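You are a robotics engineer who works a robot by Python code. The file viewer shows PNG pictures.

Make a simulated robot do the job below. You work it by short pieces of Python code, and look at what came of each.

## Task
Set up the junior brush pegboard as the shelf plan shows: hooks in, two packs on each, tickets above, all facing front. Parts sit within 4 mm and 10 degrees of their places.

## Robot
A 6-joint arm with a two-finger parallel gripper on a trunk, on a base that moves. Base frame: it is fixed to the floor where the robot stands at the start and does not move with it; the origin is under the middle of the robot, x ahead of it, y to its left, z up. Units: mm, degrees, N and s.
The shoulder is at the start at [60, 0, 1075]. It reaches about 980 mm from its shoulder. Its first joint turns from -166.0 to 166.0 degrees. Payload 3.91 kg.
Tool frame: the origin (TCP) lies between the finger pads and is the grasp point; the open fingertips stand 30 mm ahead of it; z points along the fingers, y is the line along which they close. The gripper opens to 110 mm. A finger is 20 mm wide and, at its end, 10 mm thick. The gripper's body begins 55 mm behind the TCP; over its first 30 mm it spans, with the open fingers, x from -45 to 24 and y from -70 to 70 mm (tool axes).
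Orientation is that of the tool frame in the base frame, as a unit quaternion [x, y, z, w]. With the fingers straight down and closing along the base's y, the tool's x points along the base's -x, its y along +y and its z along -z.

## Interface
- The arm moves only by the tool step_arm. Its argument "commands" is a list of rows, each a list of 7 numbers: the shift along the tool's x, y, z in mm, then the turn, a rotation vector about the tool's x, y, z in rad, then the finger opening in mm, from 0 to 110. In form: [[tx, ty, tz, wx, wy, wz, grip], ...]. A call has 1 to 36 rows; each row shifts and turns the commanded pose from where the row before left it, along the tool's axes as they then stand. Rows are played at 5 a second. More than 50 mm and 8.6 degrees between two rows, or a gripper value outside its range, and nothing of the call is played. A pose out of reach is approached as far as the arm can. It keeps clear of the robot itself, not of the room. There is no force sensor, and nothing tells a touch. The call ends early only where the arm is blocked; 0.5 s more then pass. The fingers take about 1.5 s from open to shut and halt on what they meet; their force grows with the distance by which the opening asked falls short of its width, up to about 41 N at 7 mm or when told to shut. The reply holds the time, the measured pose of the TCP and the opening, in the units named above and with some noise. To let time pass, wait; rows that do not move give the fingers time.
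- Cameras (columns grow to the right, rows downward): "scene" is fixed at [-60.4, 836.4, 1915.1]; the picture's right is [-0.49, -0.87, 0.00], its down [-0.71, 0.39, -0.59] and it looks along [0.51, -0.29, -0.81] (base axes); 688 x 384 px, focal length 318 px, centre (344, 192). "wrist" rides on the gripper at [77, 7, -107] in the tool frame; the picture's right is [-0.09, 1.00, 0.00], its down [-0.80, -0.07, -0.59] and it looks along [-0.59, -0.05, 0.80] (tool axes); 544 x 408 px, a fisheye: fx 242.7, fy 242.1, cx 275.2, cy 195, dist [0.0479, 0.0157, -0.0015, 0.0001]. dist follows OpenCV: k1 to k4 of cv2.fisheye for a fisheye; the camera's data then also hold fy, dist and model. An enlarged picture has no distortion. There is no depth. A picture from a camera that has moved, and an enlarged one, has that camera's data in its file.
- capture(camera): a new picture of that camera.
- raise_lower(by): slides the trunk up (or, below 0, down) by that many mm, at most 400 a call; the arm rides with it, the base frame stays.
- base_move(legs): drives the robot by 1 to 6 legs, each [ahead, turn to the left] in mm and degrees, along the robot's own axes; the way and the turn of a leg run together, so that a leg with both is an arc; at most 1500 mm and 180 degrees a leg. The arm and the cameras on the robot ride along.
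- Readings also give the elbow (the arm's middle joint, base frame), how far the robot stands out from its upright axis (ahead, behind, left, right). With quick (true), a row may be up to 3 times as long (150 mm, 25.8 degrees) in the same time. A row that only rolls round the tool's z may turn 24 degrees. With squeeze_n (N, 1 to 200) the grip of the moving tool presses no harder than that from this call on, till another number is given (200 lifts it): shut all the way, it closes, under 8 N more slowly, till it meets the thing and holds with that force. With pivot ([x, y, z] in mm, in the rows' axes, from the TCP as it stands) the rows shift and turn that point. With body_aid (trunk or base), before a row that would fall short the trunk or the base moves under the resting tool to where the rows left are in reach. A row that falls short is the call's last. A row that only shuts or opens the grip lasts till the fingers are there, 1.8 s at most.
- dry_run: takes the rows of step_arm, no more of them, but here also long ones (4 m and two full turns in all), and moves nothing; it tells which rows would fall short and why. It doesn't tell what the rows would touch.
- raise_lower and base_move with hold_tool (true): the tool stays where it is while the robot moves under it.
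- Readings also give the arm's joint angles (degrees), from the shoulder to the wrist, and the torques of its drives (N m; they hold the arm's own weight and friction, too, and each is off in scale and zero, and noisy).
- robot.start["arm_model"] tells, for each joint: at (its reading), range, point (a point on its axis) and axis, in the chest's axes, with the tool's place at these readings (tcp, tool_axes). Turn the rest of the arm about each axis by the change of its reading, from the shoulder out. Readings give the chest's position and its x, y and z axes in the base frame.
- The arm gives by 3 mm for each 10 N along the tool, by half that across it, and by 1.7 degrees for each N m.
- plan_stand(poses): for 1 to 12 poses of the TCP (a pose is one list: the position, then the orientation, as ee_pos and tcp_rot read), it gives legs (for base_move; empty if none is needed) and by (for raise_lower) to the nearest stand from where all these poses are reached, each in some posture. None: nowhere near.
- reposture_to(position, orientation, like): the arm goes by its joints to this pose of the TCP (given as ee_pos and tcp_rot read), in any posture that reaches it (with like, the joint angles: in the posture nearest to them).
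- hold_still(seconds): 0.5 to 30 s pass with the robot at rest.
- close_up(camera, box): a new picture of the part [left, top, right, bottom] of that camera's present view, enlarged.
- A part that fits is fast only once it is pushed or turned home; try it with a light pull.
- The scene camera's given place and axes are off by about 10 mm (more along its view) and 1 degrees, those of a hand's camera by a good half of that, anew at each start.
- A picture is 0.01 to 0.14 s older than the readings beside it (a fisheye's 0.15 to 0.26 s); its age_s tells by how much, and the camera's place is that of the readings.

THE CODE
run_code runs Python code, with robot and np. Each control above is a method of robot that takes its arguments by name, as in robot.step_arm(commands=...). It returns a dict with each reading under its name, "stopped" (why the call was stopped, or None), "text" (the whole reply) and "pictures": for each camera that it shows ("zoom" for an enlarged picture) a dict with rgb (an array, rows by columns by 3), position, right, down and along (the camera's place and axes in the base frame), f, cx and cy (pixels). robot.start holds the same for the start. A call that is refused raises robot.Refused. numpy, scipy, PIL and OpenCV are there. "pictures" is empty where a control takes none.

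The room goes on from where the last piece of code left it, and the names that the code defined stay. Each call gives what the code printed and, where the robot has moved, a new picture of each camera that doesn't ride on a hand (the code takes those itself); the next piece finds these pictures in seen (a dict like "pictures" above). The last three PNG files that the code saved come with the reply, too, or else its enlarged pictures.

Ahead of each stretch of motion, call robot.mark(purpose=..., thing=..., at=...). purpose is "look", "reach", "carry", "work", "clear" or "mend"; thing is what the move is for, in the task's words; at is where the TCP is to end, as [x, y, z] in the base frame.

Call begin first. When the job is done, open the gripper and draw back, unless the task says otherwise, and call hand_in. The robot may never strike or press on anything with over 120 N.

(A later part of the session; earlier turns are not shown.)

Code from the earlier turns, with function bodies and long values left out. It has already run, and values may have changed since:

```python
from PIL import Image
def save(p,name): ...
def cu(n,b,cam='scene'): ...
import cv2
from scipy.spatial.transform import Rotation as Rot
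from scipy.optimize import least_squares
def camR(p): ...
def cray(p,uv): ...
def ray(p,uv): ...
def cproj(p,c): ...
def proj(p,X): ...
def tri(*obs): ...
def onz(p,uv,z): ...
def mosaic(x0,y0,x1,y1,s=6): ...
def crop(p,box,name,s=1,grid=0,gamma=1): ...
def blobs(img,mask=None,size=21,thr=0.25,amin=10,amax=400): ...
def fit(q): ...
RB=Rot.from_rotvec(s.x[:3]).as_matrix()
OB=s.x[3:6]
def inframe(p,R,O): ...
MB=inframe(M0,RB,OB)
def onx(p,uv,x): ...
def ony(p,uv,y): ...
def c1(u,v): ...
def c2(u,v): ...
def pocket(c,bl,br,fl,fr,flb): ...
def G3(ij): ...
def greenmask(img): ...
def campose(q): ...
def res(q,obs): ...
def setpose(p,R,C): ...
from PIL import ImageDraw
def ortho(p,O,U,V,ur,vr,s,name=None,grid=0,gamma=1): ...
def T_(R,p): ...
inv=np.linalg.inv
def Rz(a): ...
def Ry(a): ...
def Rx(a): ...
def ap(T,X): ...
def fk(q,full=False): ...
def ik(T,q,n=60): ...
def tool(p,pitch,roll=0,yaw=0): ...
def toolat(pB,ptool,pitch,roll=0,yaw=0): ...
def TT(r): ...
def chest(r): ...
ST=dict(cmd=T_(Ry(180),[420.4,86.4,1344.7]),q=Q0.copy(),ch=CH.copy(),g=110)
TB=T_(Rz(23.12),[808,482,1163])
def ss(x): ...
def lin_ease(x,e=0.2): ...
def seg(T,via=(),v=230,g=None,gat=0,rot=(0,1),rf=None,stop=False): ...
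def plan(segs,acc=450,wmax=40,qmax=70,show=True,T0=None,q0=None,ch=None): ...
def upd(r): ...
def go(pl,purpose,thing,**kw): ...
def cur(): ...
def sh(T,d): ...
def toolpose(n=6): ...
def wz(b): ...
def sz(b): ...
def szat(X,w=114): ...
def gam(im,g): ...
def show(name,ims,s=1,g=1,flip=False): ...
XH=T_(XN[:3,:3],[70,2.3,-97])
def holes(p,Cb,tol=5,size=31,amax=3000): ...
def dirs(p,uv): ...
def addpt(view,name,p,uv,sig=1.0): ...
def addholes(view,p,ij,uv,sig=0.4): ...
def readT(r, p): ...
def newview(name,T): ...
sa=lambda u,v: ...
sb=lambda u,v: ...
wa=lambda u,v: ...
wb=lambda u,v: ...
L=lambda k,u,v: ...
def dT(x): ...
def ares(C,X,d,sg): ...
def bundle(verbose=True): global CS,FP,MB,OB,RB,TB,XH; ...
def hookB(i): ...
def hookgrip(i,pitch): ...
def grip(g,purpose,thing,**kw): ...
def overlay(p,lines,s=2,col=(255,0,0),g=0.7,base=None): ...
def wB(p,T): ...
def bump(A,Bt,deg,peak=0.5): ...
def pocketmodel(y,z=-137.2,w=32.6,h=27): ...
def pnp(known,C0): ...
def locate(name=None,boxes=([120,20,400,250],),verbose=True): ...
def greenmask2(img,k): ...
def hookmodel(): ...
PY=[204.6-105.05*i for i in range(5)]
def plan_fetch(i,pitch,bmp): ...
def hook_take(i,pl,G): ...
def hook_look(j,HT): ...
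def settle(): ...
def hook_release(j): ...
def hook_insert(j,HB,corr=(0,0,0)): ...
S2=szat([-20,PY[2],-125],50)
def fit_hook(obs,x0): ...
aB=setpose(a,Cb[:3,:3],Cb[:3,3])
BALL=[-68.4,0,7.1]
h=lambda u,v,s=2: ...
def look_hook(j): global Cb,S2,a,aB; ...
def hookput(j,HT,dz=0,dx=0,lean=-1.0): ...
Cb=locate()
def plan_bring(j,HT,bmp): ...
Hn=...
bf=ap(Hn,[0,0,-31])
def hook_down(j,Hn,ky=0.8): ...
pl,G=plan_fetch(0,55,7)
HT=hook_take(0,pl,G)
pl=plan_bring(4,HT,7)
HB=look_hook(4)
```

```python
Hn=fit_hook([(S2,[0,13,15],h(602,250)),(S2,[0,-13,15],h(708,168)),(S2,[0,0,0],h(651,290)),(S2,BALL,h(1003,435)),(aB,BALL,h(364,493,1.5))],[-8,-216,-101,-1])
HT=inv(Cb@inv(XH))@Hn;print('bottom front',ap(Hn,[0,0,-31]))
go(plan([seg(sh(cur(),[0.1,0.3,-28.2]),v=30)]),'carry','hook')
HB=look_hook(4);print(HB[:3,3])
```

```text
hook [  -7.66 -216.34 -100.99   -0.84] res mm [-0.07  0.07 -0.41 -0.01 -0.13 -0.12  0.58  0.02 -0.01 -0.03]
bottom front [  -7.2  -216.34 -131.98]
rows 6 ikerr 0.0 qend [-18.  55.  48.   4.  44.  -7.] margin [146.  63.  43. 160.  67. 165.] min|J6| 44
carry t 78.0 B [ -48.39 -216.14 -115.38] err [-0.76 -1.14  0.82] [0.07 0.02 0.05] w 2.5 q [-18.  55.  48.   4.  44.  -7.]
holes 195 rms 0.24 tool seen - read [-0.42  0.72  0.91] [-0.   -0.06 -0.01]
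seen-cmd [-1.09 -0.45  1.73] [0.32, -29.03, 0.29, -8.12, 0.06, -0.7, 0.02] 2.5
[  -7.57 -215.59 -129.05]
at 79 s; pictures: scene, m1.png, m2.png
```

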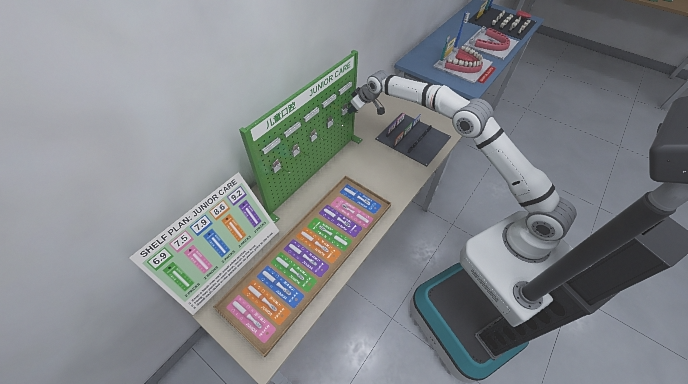

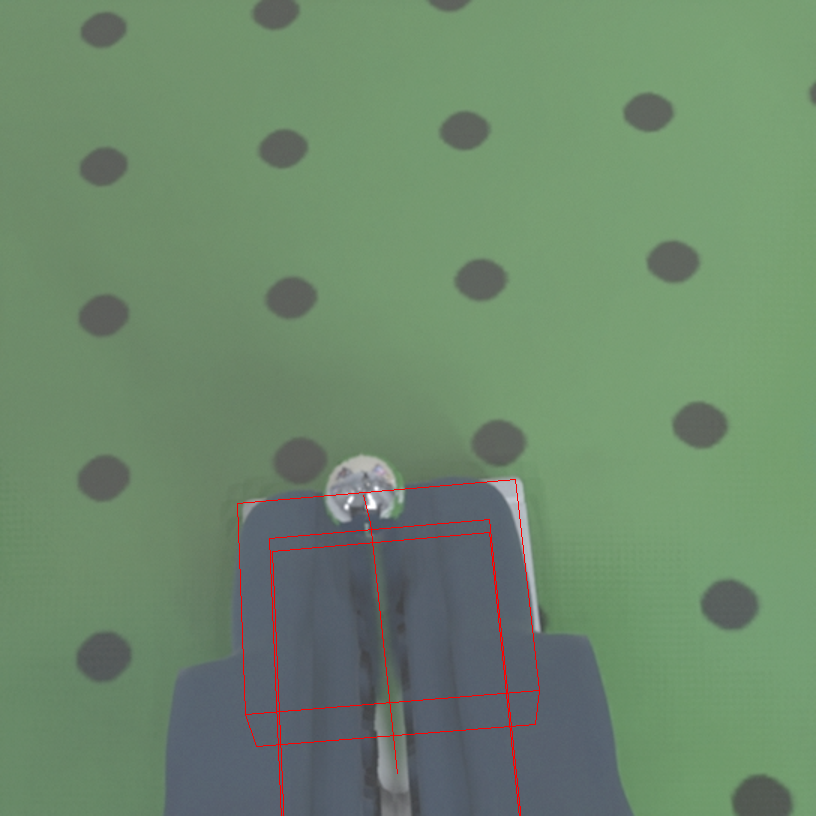

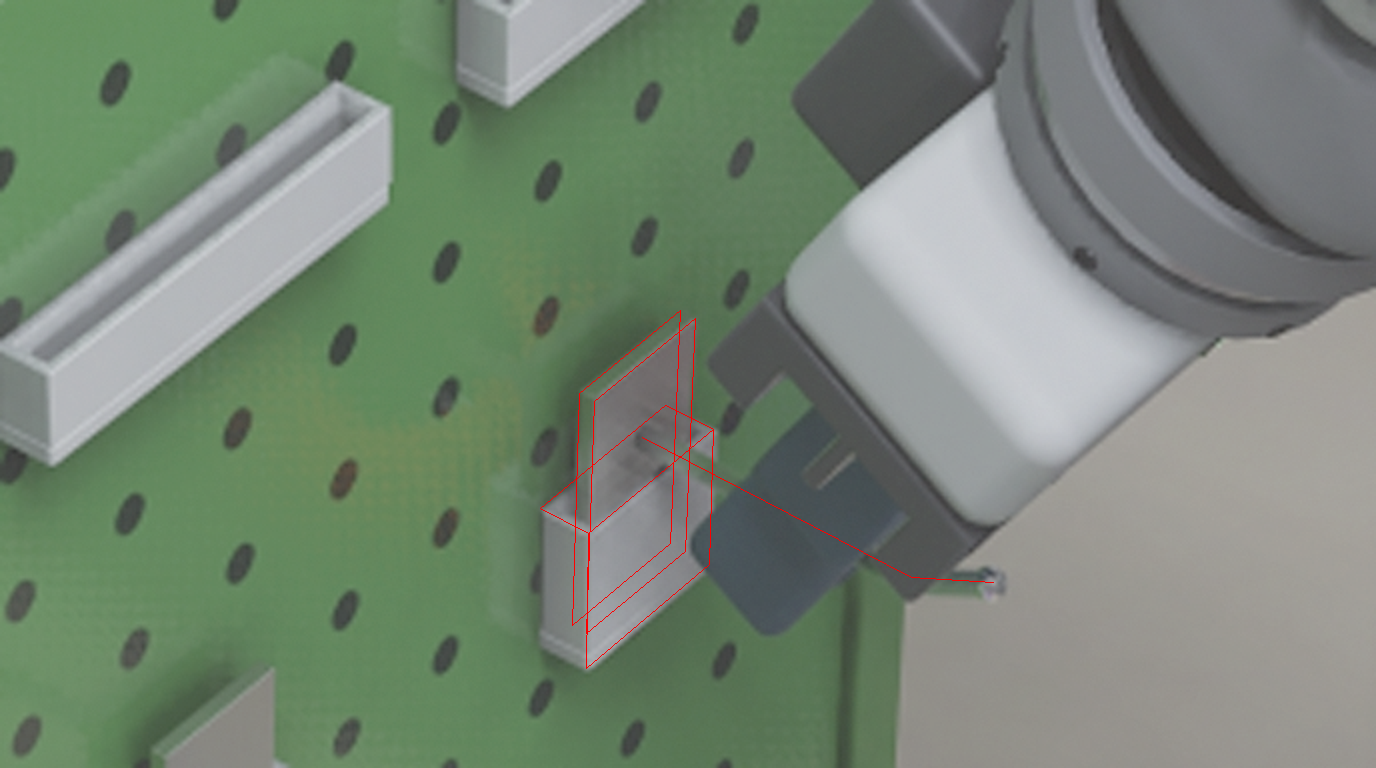

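```python
hook_release(4)
def packB(x,y,ang,z=-380): return T_(Rz(ang)@Ry(180),[x,y,z])   # ang 0: hole toward the robot
PK={'pinkL':(-329,625,0),'orangeL':(-329,553.5,0),'blueL':(-329,482.5,0),'greenL':(-329,411.5,0),'purpleL':(-329,340.5,0),'orangeR':(-329,269.5,0),'greenR':(-174,207,177.3),'purpleR':(-329.5,127.5,0),'pinkR':(-182,62.7,180),'blueR':(-329.5,-14.5,0)}
KT=T_(np.eye(3),[106,0,32])
RH=np.array([[0,0,1],[0,-1,0],[1,0,0]],float)
def hangK(x,y,z): return T_(RH,[x,y,z])
def standT(sx,sy,hd,dz):  # chest in the base frame from shoulder place in B
    c=np.array([sx,sy,0])-Rz(hd)@[60,0,0];T=TB@T_(Rz(hd),c);T[2,3]=1075+dz;return T
for sx,sy,dz in[(-700,380,0),(-700,380,-100),(-680,380,-100),(-720,380,-130),(-700,420,-130),(-660,400,-130),(-700,350,-130)]:
    ch=standT(sx,sy,90,dz);print(sx,sy,dz)
    for j,x in[(0,-15),(0,-90),(2,-15),(4,-15)]:
        q,e=ik(inv(ch)@TB@hangK(x,PY[j],-128)@inv(KT),[120,50,80,140,60,20]);print('  hang',j,x,q.round(0),round(e,1))
    for n in('pinkL','greenL','greenR','blueR'):
        q,e=ik(inv(ch)@TB@packB(*PK[n])@inv(KT),[90,40,90,0,60,150 if n=='greenR' else 0]);print('  pick',n,q.round(0),round(e,1))
```

```text
grip 25.6 None err [-0.39 -1.29  0.32]
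holes 188 rms 0.24 tool seen - read [-0.83 -0.56  1.33] [-0.07  0.03 -0.06]
-700 380 0
  hang 0 -15 [111.  54. 110. 158.  76.   6.] 0.0
  hang 0 -90 [115.  51. 123. 155.  85.   3.] 0.0
  hang 2 -15 [131.  62.  88. 135.  67.  21.] 0.0
  hang 4 -15 [143.  85.  34. 110.  58.  56.] 0.0
  pick pinkL [ 63.  47. 103.   0.  30.  27.] 0.0
  pick greenL [ 86.  42. 114.   0.  23.   4.] 0.0
  pick greenR [112.  40. 119.   0.  20. 161.] 0.0
  pick blueR [130.  54.  85.   0.  41. -40.] 0.0
-700 380 -100
  hang 0 -15 [111.  41. 114. 157.  67.  10.] 0.0
  hang 0 -90 [115.  37. 127. 154.  75.   7.] 0.0
  hang 2 -15 [131.  51.  91. 132.  62.  27.] 0.0
  hang 4 -15 [143.  73.  42. 108.  57.  60.] 0.0
  pick pinkL [ 63.  36. 103.   0.  41.  27.] 0.0
  pick greenL [ 86.  30. 115.   0.  35.   4.] 0.0
  pick greenR [112.  28. 119.   0.  33. 161.] 0.0
  pick blueR [130.  45.  85.   0.  50. -40.] 0.0
-680 380 -100
  hang 0 -15 [112.  40. 118. 156.  69.   9.] 0.0
  hang 0 -90 [116.  35. 130. 153.  77.   7.] 0.0
  hang 2 -15 [132.  49.  95. 132.  64.  26.] 0.0
  hang 4 -15 [144.  70.  48. 109.  59.  56.] 0.0
  pick pinkL [ 62.  34. 107.   0.  39.  28.] 0.0
  pick greenL [ 86.  28. 118.   0.  34.   4.] 0.0
  pick greenR [113.  26. 123.   0.  31. 160.] 0.0
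  pick blueR [131.  43.  88.   0.  48. -41.] 0.0
-720 380 -130
  hang 0 -15 [111.  39. 111. 157.  62.  12.] 0.0
  hang 0 -90 [114.  34. 124. 154.  69.  10.] 0.0
  hang 2 -15 [129.  49.  88. 132.  58.  30.] 0.0
  hang 4 -15 [142.  74.  35. 104.  54.  66.] 0.0
  pick pinkL [64. 35. 99.  0. 46. 26.] 0.0
  pick greenL [ 86.  29. 110.   0.  41.   4.] 0.0
  pick greenR [111.  26. 115.   0.  39. 162.] 0.0
  pick blueR [128.  45.  80.   0.  55. -38.] 0.0
-700 420 -130
  hang 0 -15 [116.  39. 111. 151.  63.  14.] 0.0
  hang 0 -90 [120.  34. 124. 148.  70.  12.] 0.0
  hang 2 -15 [134.  51.  85. 127.  60.  34.] 0.0
  hang 4 -15 [145.  93.  -3.  90.  54.  91.] 3.7
  pick pinkL [ 67.  31. 106.   0.  43.  23.] 0.0
  pick greenL [ 91.  27. 114.   0.  39.  -1.] 0.0
  pick greenR [116.  26. 116.   0.  38. 156.] 0.0
  pick blueR [132.  46.  77.   0.  57. -42.] 0.0
-660 400 -130
  hang 0 -15 [116.  35. 120. 152.  68.  11.] 0.0
  hang 0 -90 [120.  30. 131. 148.  74.   9.] 0.0
  hang 2 -15 [135.  46.  95. 128.  64.  30.] 0.0
  hang 4 -15 [146.  69.  46. 106.  60.  61.] 0.0
  pick pinkL [ 63.  28. 111.   0.  40.  27.] 0.0
  pick greenL [ 88.  23. 121.   0.  36.   2.] 0.0
  pick greenR [116.  21. 124.   0.  35. 156.] 0.0
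  pick blueR [134.  41.  88.   0.  51. -44.] 0.0
-700 350 -130
  hang 0 -15 [108.  37. 116. 160.  64.   9.] 0.0
  hang 0 -90 [111.  31. 129. 158.  72.   7.] 0.0
  hang 2 -15 [128.  46.  96. 135.  61.  26.] 0.0
  hang 4 -15 [142.  65.  54. 111.  57.  55.] 0.0
  pick pinkL [60. 35. 99.  0. 46. 30.] 0.0
  pick greenL [ 83.  27. 113.   0.  40.   7.] 0.0
  pick greenR [108.  23. 120.   0.  36. 165.] 0.0
  pick blueR [127.  40.  88.  -0.  51. -37.] 0.0
at 79 s; pictures: scene, m3.png
```

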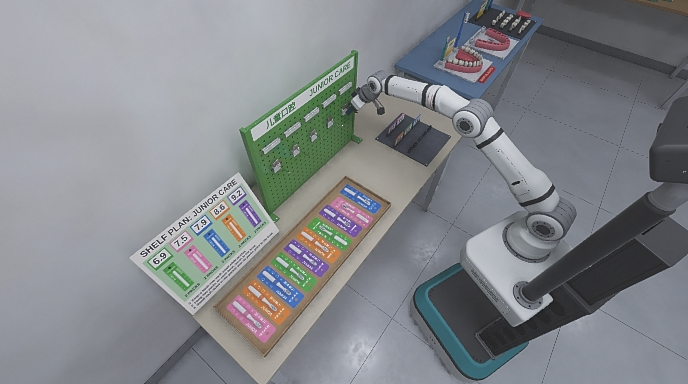

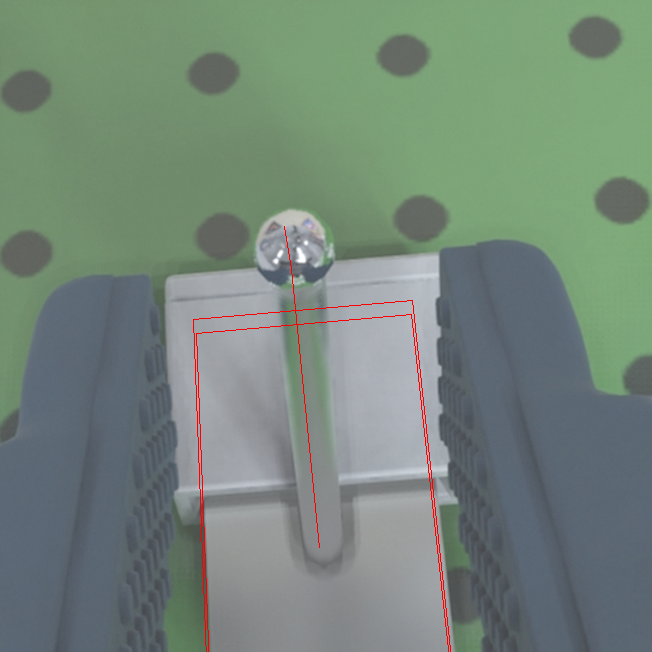

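```python
A=cur();out=sh(A,[-32,0,28]);E=tool([-280,127,-150],90)
pl=plan([seg(out,v=130),seg(E,via=[out[:3,3]+[-90,0,70],[-260,0,-60]],g=38,gat=0.4,rot=(0.1,1))])
go(pl,'reach','pack')
def drive(p,legs,n=1):
    x,y,h_=p;out=[]
    for a,t in legs:
        for k in range(n):
            d=t/n;c=a/n*(np.sinc(d/360));x+=c*np.cos(np.radians(h_+d/2));y+=c*np.sin(np.radians(h_+d/2));h_+=d;out.append((x,y,h_))
    return np.array(out)
def baseB():
    x,y,h_=ST['r']['robot x, y, heading'];T=inv(TB)@T_(Rz(h_),[x,y,0]);return np.array([T[0,3],T[1,3],np.degrees(np.arctan2(T[1,0],T[0,0]))])
p0=baseB();print(p0)
s=least_squares(lambda x:drive(p0,[[130,x[0]],[x[1],x[2]]])[-1]-[-705,312,90],[60,400,50]);legs=[[130,float(s.x[0])],[float(s.x[1]),float(s.x[2])]];print(legs)
q=ST['q']
for x,y,h_ in drive(p0,legs,5):
    ch=TB@T_(Rz(h_),[x,y,0]);ch[2,3]=1075;q,e=ik(inv(ch)@ST['cmd'],q);print(np.round([x,y,h_]),q.round(0),round(e,1))
print(ST['r']['stands out'])
settle();Image.fromarray(ST['W']['rgb']).resize((1088,816),Image.LANCZOS).save('w.png')
# floor plan from the scene picture
Sn=inframe(robot.capture(camera='scene')['pictures']['scene'],RB,OB)
ortho(Sn,(0,0,-1165),(0,-1,0),(-1,0,0),(-1100,900),(-100,1400),0.55,'m1',100)
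```

```text
rows 14 ikerr 0.0 qend [-48.  44.  71.  -0.  66.  25.] margin [116.  63.  46. 160.  49. 147.] min|J6| 38
reach t 82.6 B [-280.94  126.81 -148.88] err [-0.94 -0.19  1.12] [-0.05 -0.22 -0.32] w 37.8 q [-48.  44.  71.  -0.  66.  26.]
[-929.05 -127.66  -22.51]
[[130, 81.68792521190922], [422.2066752920183, 30.818187496714536]]
[-904. -134.   -6.] [-32.  39.  79.   0.  62.  25.] 0.0
[-878. -133.   10.] [-15.  35.  87.   0.  58.  25.] 0.0
[-853. -125.   27.] [ 3. 31. 93.  0. 56. 23.] 0.0
[-832. -110.   43.] [22. 29. 98.  0. 54. 21.] 0.0
[-816.  -90.   59.] [ 41.  27. 100.   0.  53.  18.] 0.0
[-777.  -15.   65.] [ 55.  21. 111.   0.  49.  11.] 0.0
[-746.   63.   72.] [ 71.  17. 117.   0.  47.   1.] 0.0
[-723.  144.   78.] [ 88.  16. 118.   0.  46. -10.] 0.0
[-710.  228.   84.] [105.  18. 116.   0.  47. -21.] 0.0
[-705.  312.   90.] [120.  22. 109.   0.  49. -30.] 0.0
[554.0, 260.0, 548.0, 263.0]
at 83 s; pictures: scene, w.png, m1.png
```

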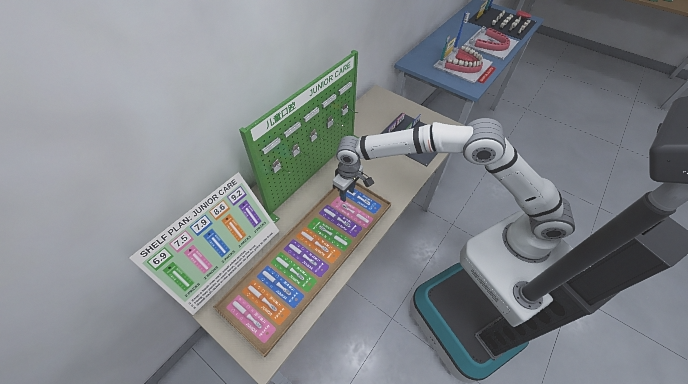

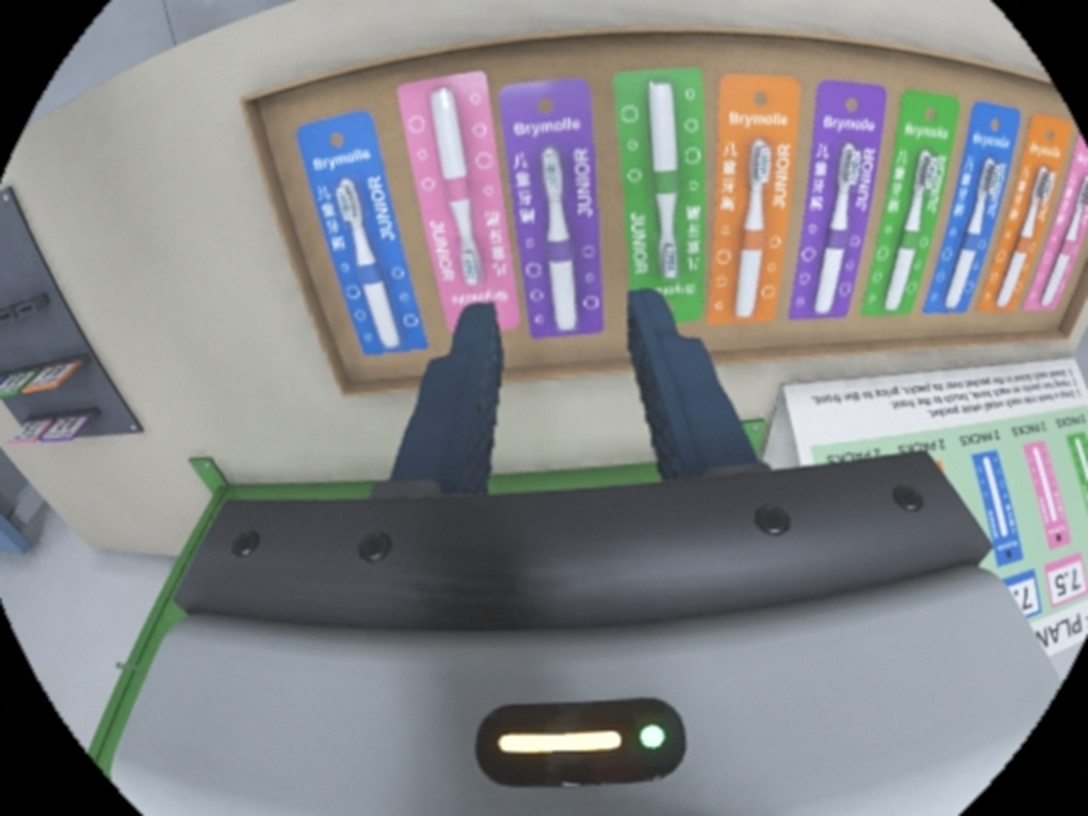

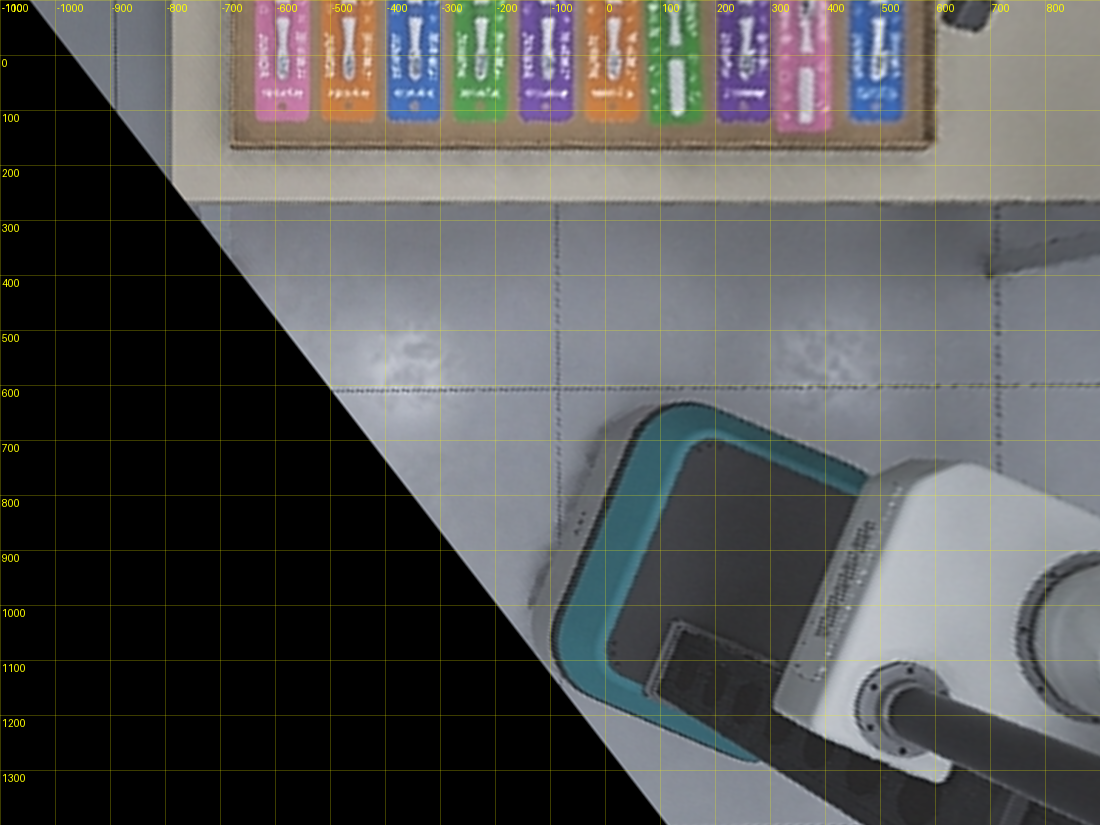

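```python
tiles=[];TIPP=[]
for j in range(5):
    HS=T_(Ry(-3.5),[-7.5,PY[j]+0.3,-129.3]);p=szat([-40,PY[j],-130],44);TIPP.append(p)
    I=overlay(p,[ap(HS,l) for l in hookmodel()],1);tiles.append(np.array(I)[:,60:660])
    print(j,proj(p,ap(HS,BALL))[0]-[60,0])
Image.fromarray(np.vstack([np.hstack(tiles[:3]),np.hstack(tiles[3:]+[tiles[0]*0])])).save('m1.png')
C=cur()@XH
tA=wB(wz([140,25,320,190]),ST['cmd']);tB=wB(wz([300,25,450,175]),ST['cmd'])
i1=ortho(tA,(0,0,-381),(0,-1,0),(-1,0,0),(-170,60),(140,370),3.5,'m2',10)
i2=ortho(MB,(0,0,-381),(0,-1,0),(-1,0,0),(-170,60),(140,370),3.5,'m3',10)
```

```text
0 [403.11 263.21]
1 [405.51 257.91]
2 [401.48 251.61]
3 [391.72 248.26]
4 [393.91 245.91]
at 83 s; pictures: m1.png, m2.png, m3.png
```

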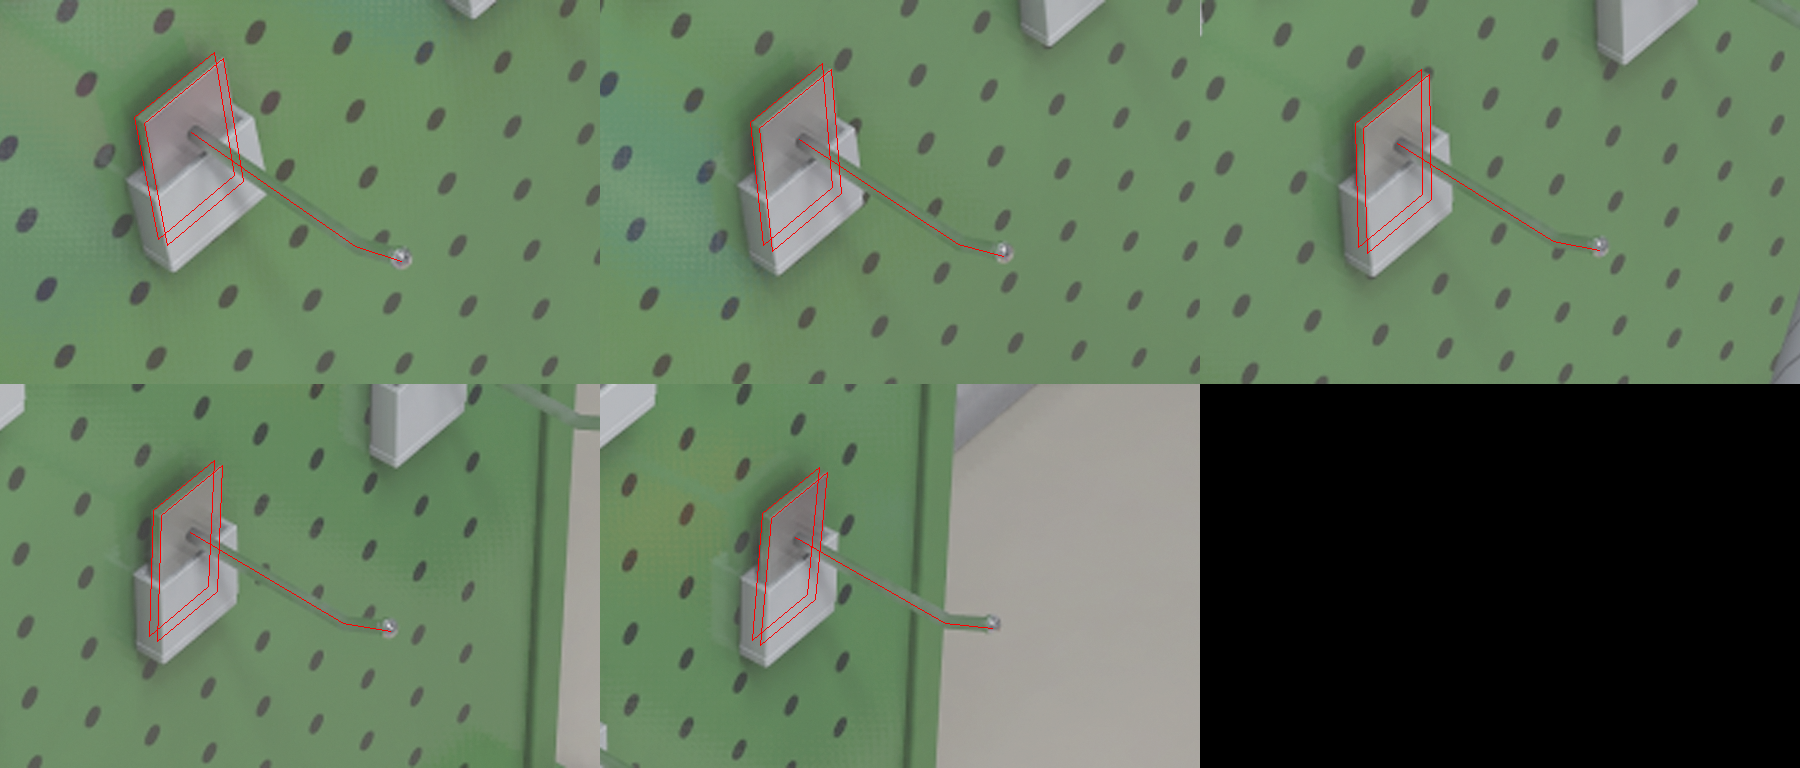

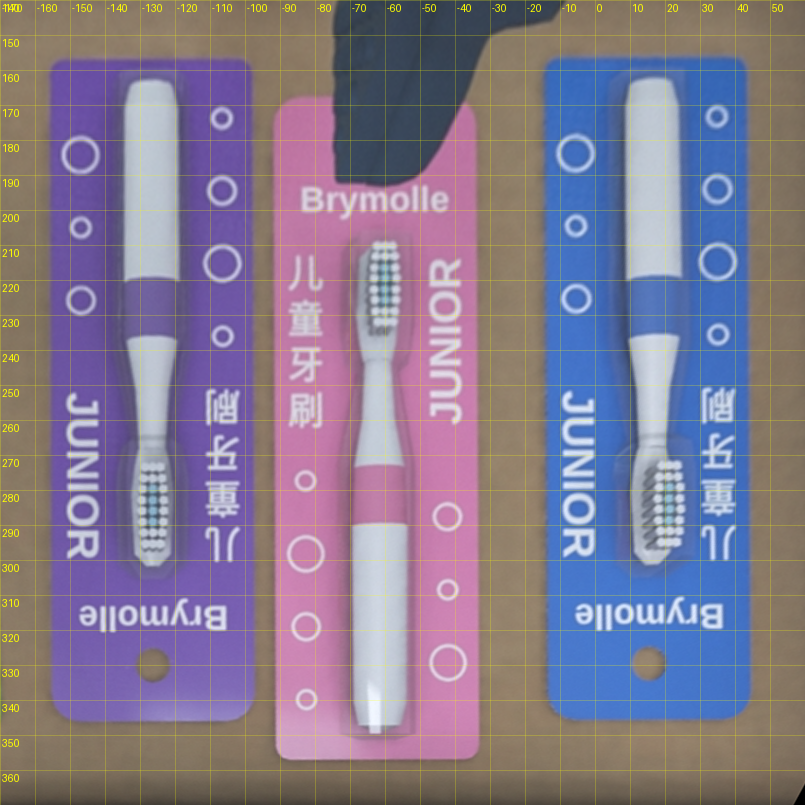

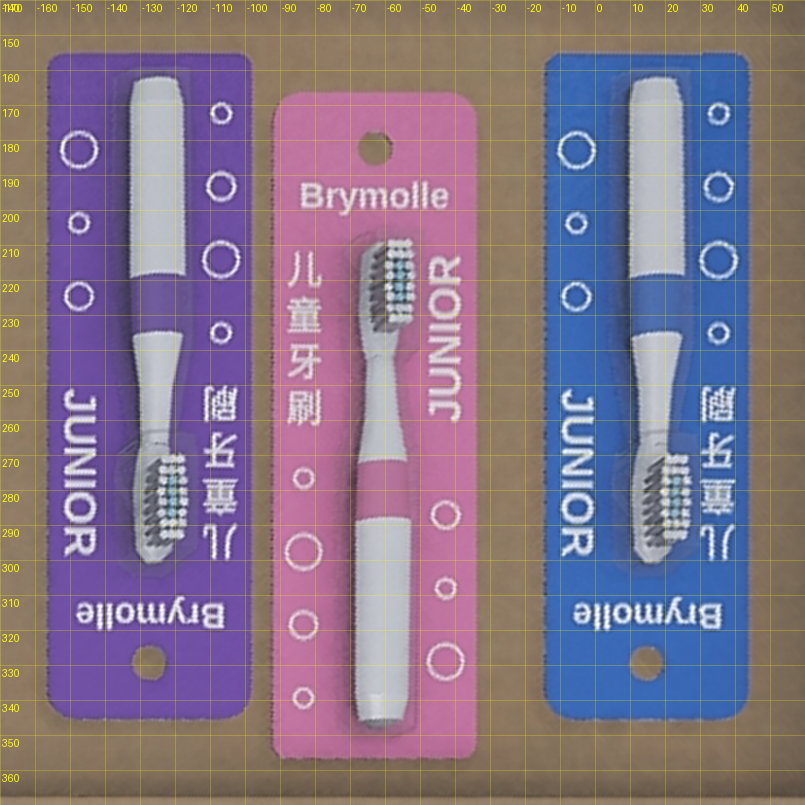

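```python
ZC=-381.0;SC=5
def card_img(p,K,pad=0):
    # rows: from the hole end down the card; columns: card y
    return ortho(p,K[:3,3],K[:3,1],-K[:3,0],(-33-pad,33+pad),(-20-pad,178+pad),SC)
def white(im): return cv2.GaussianBlur(im.min(2).astype(np.float32),(0,0),1.0)
tP=wB(wz([205,35,345,175]),ST['cmd'])
K0=packB(-329.9,126.6,-0.1,ZC)
TPL=card_img(tP,K0);TW=white(TPL)
I=Image.fromarray(TPL);d=ImageDraw.Draw(I)
def cpx(x,y): return ((y+33)*SC,(-x+20)*SC)
for l in[[(16,-29),(16,29),(-174,29),(-174,-29),(16,-29)],[(5,0),(-5,0)],[(0,5),(0,-5)]]:d.line([cpx(*v) for v in l],fill=(255,0,0))
PATCH=[(-145.7,20.3,7),(-125,20.3,5),(-104.2,20.3,6),(-156.2,-20.2,5),(-135.4,-20.2,6),(-114.6,-20.2,7),(-93.9,-20.2,5),
 (-35.5,-20.3,6.5),(-48.5,-20.3,6.5),(-61.5,-20.3,6.5),(-74,-20.3,6.5),(-37,20,6.5),(-49,20,6.5),(-61,20,6.5),(-72,20,6.5),(-14,-14,6),(-14,0,6),(-14,14,6)]
for x,y,r_ in PATCH:
    u,v=cpx(x,y);d.rectangle([u-r_*SC,v-r_*SC,u+r_*SC,v+r_*SC],outline=(255,255,0))
I.rotate(90,expand=True).resize((1485,495)).save('m1.png')
```

```text
at 83 s; pictures: m1.png
```

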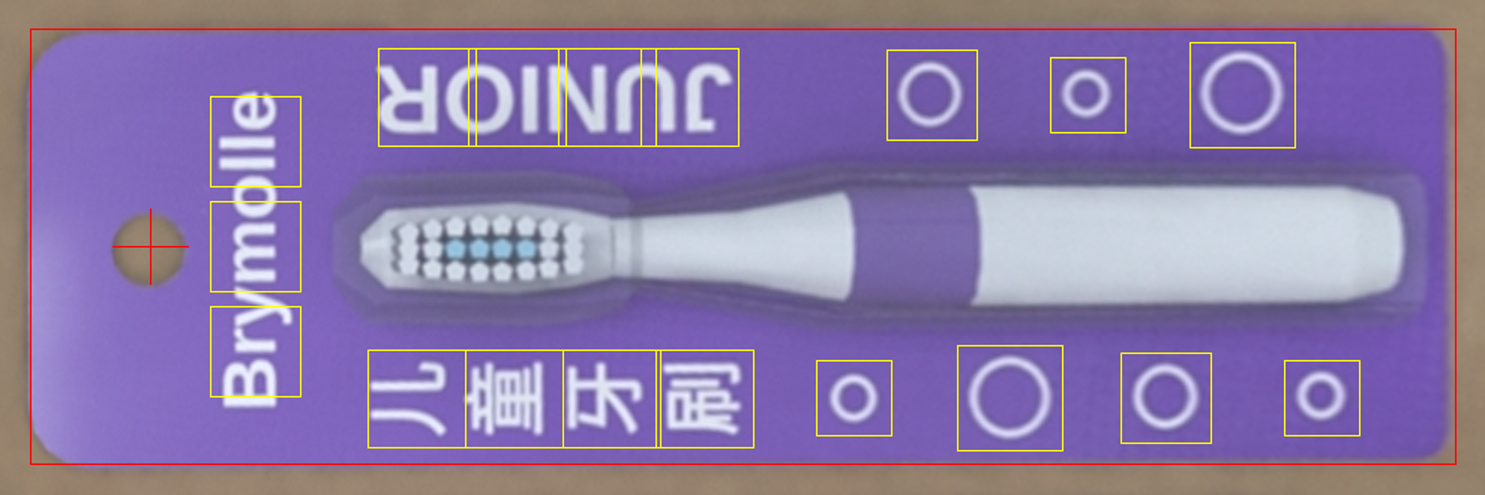

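```python
tP=wB(tP,sh(ST['cmd'],[0,0,1.5]))
K0=packB(-329.9,126.6,-0.1,ZC)@T_(Rz(-0.2),[0.25,-0.45,0])
TPL=card_img(tP,K0);TW=white(TPL)
I=Image.fromarray(TPL);d=ImageDraw.Draw(I)
for l in[[(16,-29),(16,29),(-174,29),(-174,-29),(16,-29)],[(5,0),(-5,0)],[(0,5),(0,-5)]]:d.line([np.subtract(cpx(*v),0.5).tolist() for v in l][0:0]+[tuple(np.subtract(cpx(*v),0.5)) for v in l],fill=(255,0,0))
I.rotate(90,expand=True).resize((1485,495)).save('m1.png')
def card_match(p,K,pad=4,thr=0.75):
    im=white(card_img(p,K,pad));out=[];hh,ww=p['rgb'].shape[:2]
    for x,y,r_ in PATCH:
        cs=proj(p,ap(K,[[x+a_*r_,y+b_*r_,0] for a_ in(-1,1) for b_ in(-1,1)]))
        if cs.min()<1 or cs[:,0].max()>ww-1 or cs[:,1].max()>hh-1:continue
        u,v=[int(round(t)) for t in cpx(x,y)];R_=int(r_*SC);P_=pad*SC
        t=TW[v-R_:v+R_,u-R_:u+R_];s_=im[v-R_:v+R_+2*P_,u-R_:u+R_+2*P_]
        m=cv2.matchTemplate(s_,t,cv2.TM_CCOEFF_NORMED);iy,ix=np.unravel_index(m.argmax(),m.shape)
        if m.max()<thr or min(ix,iy)==0 or max(ix,iy)==2*P_:continue
        sp=lambda a_,b_,c_:0.5*(a_-c_)/(a_-2*b_+c_)
        du=(ix+sp(*m[iy,ix-1:ix+2])-P_)/SC;dv=(iy+sp(*m[iy-1:iy+2,ix])-P_)/SC
        out.append(((x,y,0),proj(p,ap(K,[x-dv,y+du,0]))[0]))
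    return (np.array([o[0] for o in out],float),np.array([o[1] for o in out])) if out else (np.zeros((0,3)),np.zeros((0,2)))
def card_fit(pics,K,dof=(2,3,4),pad=4,prior=None):
    K0_=K.copy()
    for it in range(3):
        ms=[(p,*card_match(p,K,pad if it==0 else 2)) for p in pics];ms=[m for m in ms if len(m[1])]
        def mk(x):
            z=np.zeros(6);z[list(dof)]=x;return K@dT(z)
        def f(x):
            Kx=mk(x);o=[((proj(p,ap(Kx,X))-uv)*np.linalg.norm(ap(K,X)-p['position'],axis=1)[:,None]/p['f']/0.15).ravel() for p,X,uv in ms]
            return np.concatenate(o)
        s=least_squares(f,np.zeros(len(dof)),loss='soft_l1');K=mk(s.x)
    return K,sum(len(m[1]) for m in ms),0.15*np.sqrt(np.mean(s.fun**2))
PKT={}
for n,v in PK.items():
    K,nn,rms=card_fit([MB],packB(*v,ZC));PKT[n]=K
    print(n,K[:3,3],np.degrees(np.arctan2(-K[1,0],-K[0,0])).round(2),nn,round(rms,2))
def locate_packs(names,pics,Cb):
    for it in range(2):
        known=[]
        for p in pics:
            pb=setpose(p,Cb[:3,:3],Cb[:3,3])
            for n in names:
                X,uv=card_match(pb,PKT[n],6 if it==0 else 2)
                if len(X):known.append((ap(PKT[n],X),dirs(p,uv),0.2/300))
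        Cb,rms=pnp(known,Cb)
    Tt=Cb@inv(XH);print('pack points',sum(len(k[0]) for k in known),'rms %.2f'%rms,'seen-cmd',Tt[:3,3]-cur()[:3,3],np.degrees(Rot.from_matrix(Tt[:3,:3]@cur()[:3,:3].T).as_rotvec()))
    return Cb
Cb=locate_packs(list(PK),[tA,tB],cur()@XH)
```

```text
pinkL [-329.12  624.53 -381.  ] -0.14 18 0.03
orangeL [-329.19  553.48 -381.  ] -0.15 18 0.03
blueL [-329.25  482.41 -381.  ] -0.14 18 0.03
greenL [-329.31  411.35 -381.  ] -0.14 18 0.03
purpleL [-329.39  340.28 -381.  ] -0.14 18 0.03
orangeR [-329.44  269.23 -381.  ] -0.14 18 0.03
greenR [-174.09  206.8  -381.  ] -177.85 18 0.03
purpleR [-329.58  127.08 -381.  ] -0.13 18 0.03
pinkR [-182.26   62.96 -381.  ] 179.87 18 0.03
blueR [-329.71  -15.04 -381.  ] -0.14 18 0.04
pack points 126 rms 0.11 seen-cmd [-0.35  0.52  1.17] [ 0.05 -0.24 -0.24]
at 83 s; pictures: m1.png
```

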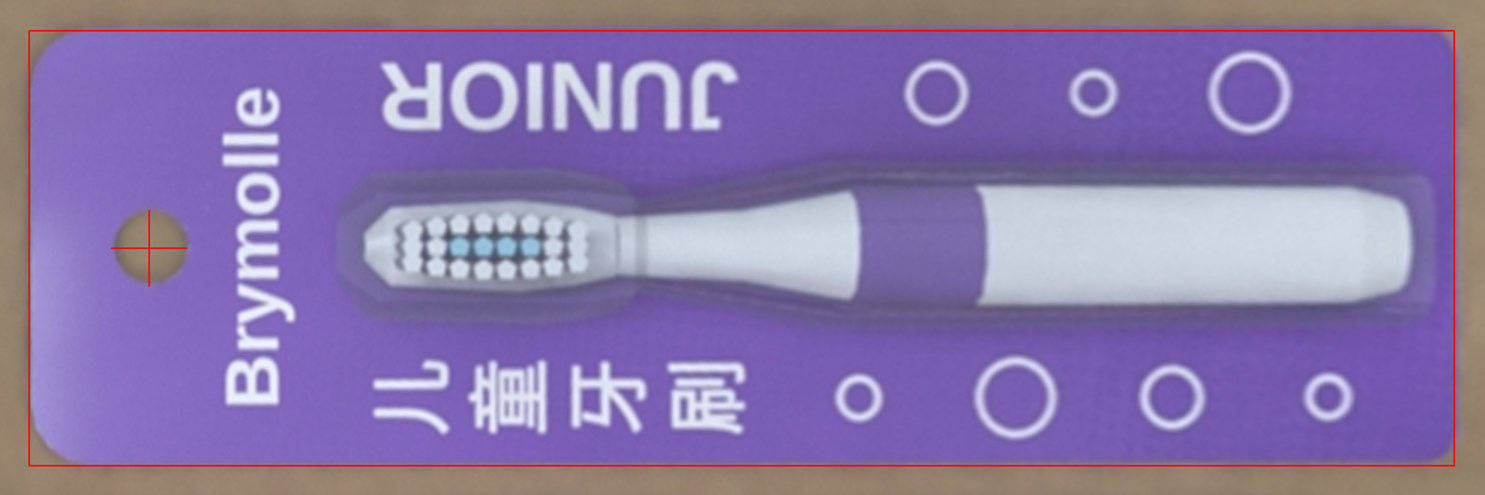

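```python
robot.mark(purpose='reach',thing='pack',at=[float(round(x,1)) for x in ST['cmd'][:3,3]])
r=robot.base_move(legs=[[round(a_),round(t_,1)] for a_,t_ in legs],hold_tool=True);upd(r)
print(r['text']);print(baseB(),(inv(TB)@TT(r))[:3,3])
```

```text
t: 104.2
ee_pos: [498.0, 497.8, 1016.1]
tcp_rot: [-0.196, 0.981, 0.002, 0.0]
gripper_width: 37.8
joint angles: [122.6, 18.4, 0.0, 113.9, 0.3, 47.8, -32.0]
joint torques: [-0.69, -16.47, 0.4, -5.96, 0.04, 0.1, 0.02]
elbow: [203.1, 542.7, 1444.1]
trunk travel left (down, up): [-500.0, 110.0]
robot x, y, heading: [67.5, 515.1, 113.1]
stands out: [260.0, 260.0, 266.0, 448.0]
chest position: [65.9, 515.2, 1074.7]
chest axes: [[-0.3979, 0.9174, 0.0], [-0.9174, -0.3979, 0.0], [0.0, 0.0, 1.0]]
[-668.04  320.72   90.29] [-277.9   137.91 -149.18]
at 104 s; pictures: scene
```

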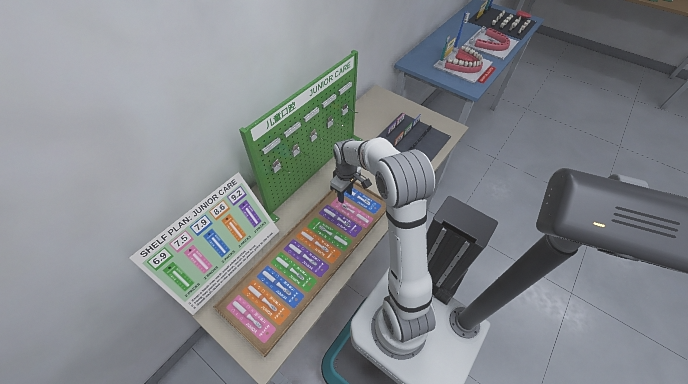

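```python
r=robot.hold_still(seconds=0.5);upd(r);ST['W']=robot.capture(camera='wrist')['pictures']['wrist']
ST['cmd']=readT(r,ST['W']);print(cur())
Cb=locate_packs(list(PK),[wz([130,25,310,190]),wz([290,25,450,175]),wz([380,30,520,170])],cur()@XH)
TB_1=TB.copy()
```

```text
[[  -1.      0.01    0.   -277.4 ]
 [   0.01    1.      0.    137.8 ]
 [  -0.      0.     -1.   -148.88]
 [   0.      0.      0.      1.  ]]
pack points 226 rms 0.21 seen-cmd [-0.22 -0.63 -0.32] [-0.03 -0.04  0.12]
at 105 s; pictures: scene, 239_zoom.png, 240_zoom.png, 241_zoom.png
```

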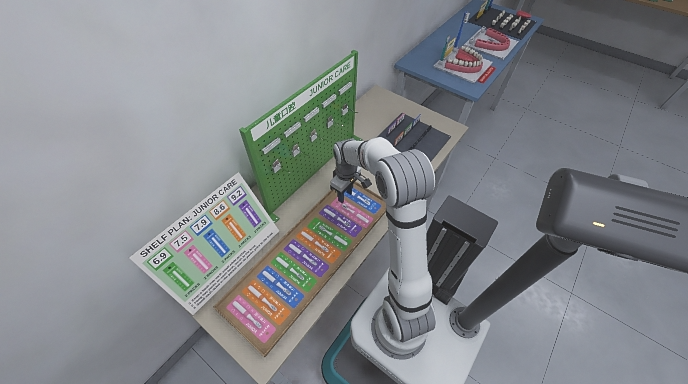

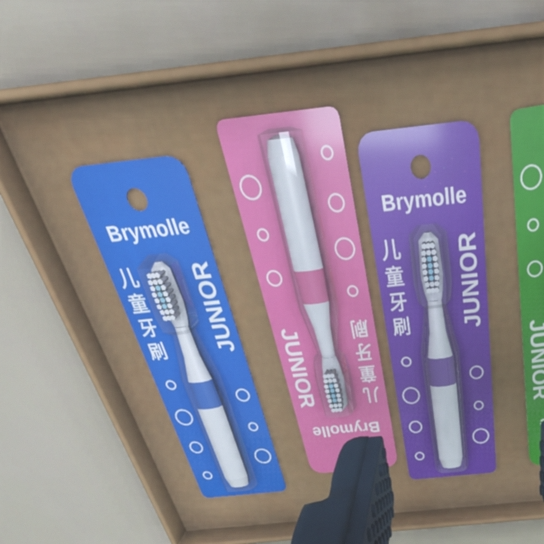

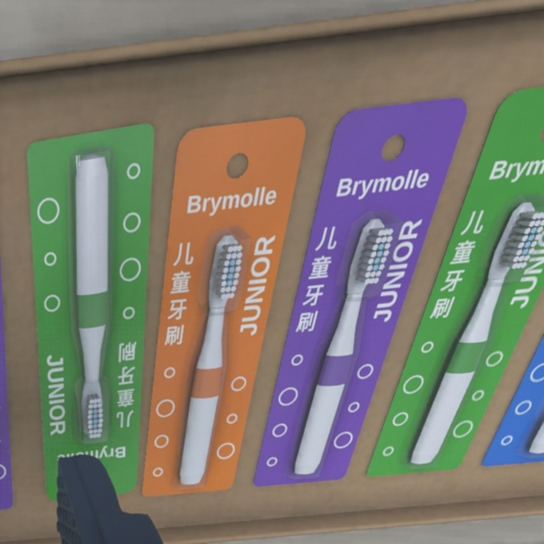

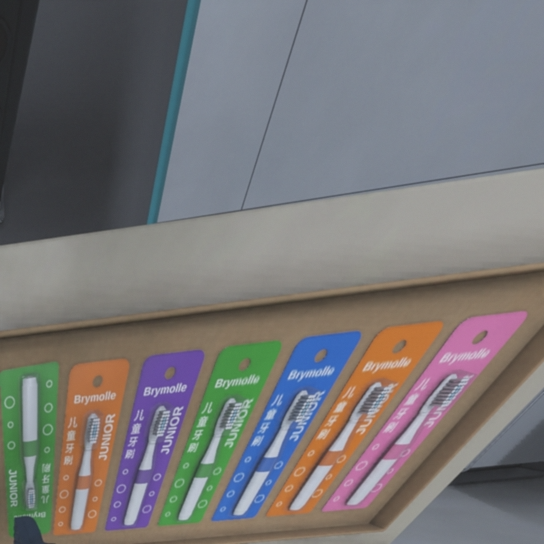

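```python
ST['cmd']=TB@Cb@inv(XH)
KT=T_(np.eye(3),[104,0,31.5])
def packgrip(n): return PKT[n]@inv(KT)
G=packgrip('purpleR');P_=sh(G,[0,0,22])
go(plan([seg(P_,via=[P_[:3,3]+[0,0,70]],rot=(0,0.7))]),'reach','pack')
settle()
pz=[wz([170,0,380,210])]
Cb=locate_packs(['purpleR','pinkR','greenR'],pz+[ST['W']],cur()@XH)
show('m1',pz,1.5)
```

```text
rows 7 ikerr 0.0 qend [120.  42. 108.  -0.  30. -30.] margin [ 41.  76.  33. 164.  67. 140.] min|J6| 30
reach t 106.5 B [-226.27  125.52 -326.68] err [-0.68 -1.32  0.82] [ 0.2  -0.16 -0.08] w 37.8 q [121.  42. 108.   0.  30. -30.]
pack points 80 rms 0.40 seen-cmd [-0.85 -1.52  0.06] [ 0.21 -0.13 -0.1 ]
at 107 s; pictures: scene, m1.png
```

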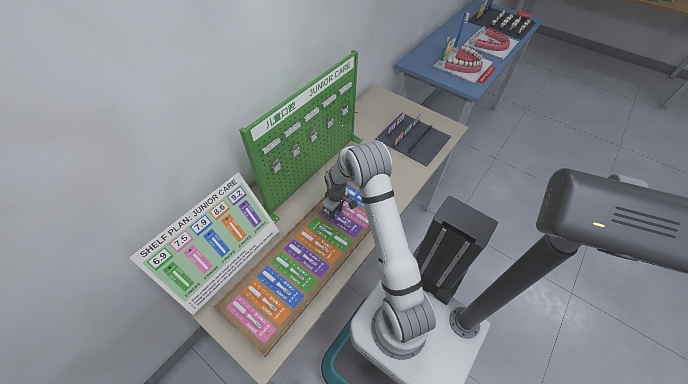

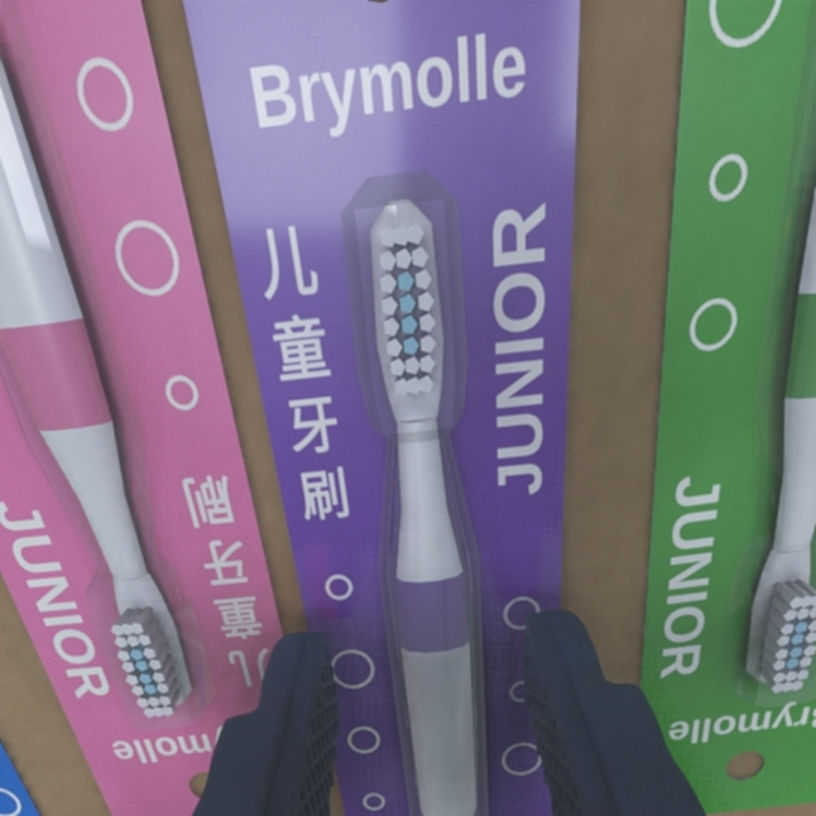

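```python
ST['cmd']=TB@sh(cur(),[-0.7,-1.2,0])
go(plan([seg(G,v=60)]),'reach','pack')
r=grip(0,'reach','pack',squeeze_n=25)
def pack_in_hand(KT0):
    ps=[wz([180,0,370,190]),wz([200,90,360,250])]
    pt=[setpose(p,XH[:3,:3],XH[:3,3]) for p in ps]
    K,nn,rms=card_fit(pt,KT0,dof=(0,1,2,3,4,5))
    print('pack in hand',K[:3,3],np.degrees(Rot.from_matrix(K[:3,:3]).as_rotvec()),nn,round(rms,2));return K,ps
KH,ps=pack_in_hand(KT);show('m1',ps,1.2)
```

```text
rows 3 ikerr 0.0 qend [120.  45. 108.  -0.  27. -30.] margin [ 43.  73.  39. 164.  85. 142.] min|J6| 27
reach t 108.1 B [-224.75  128.36 -348.78] err [0.83 1.52 0.72] [ 0.2  -0.16 -0.08] w 37.8 q [120.  45. 108.   1.  27. -30.]
grip 20.1 None err [ 2.04  1.55 -0.08]
pack in hand [104.61  -0.52  31.79] [-0.09 -0.3  -0.1 ] 10 0.02
at 109 s; pictures: scene, m1.png
```

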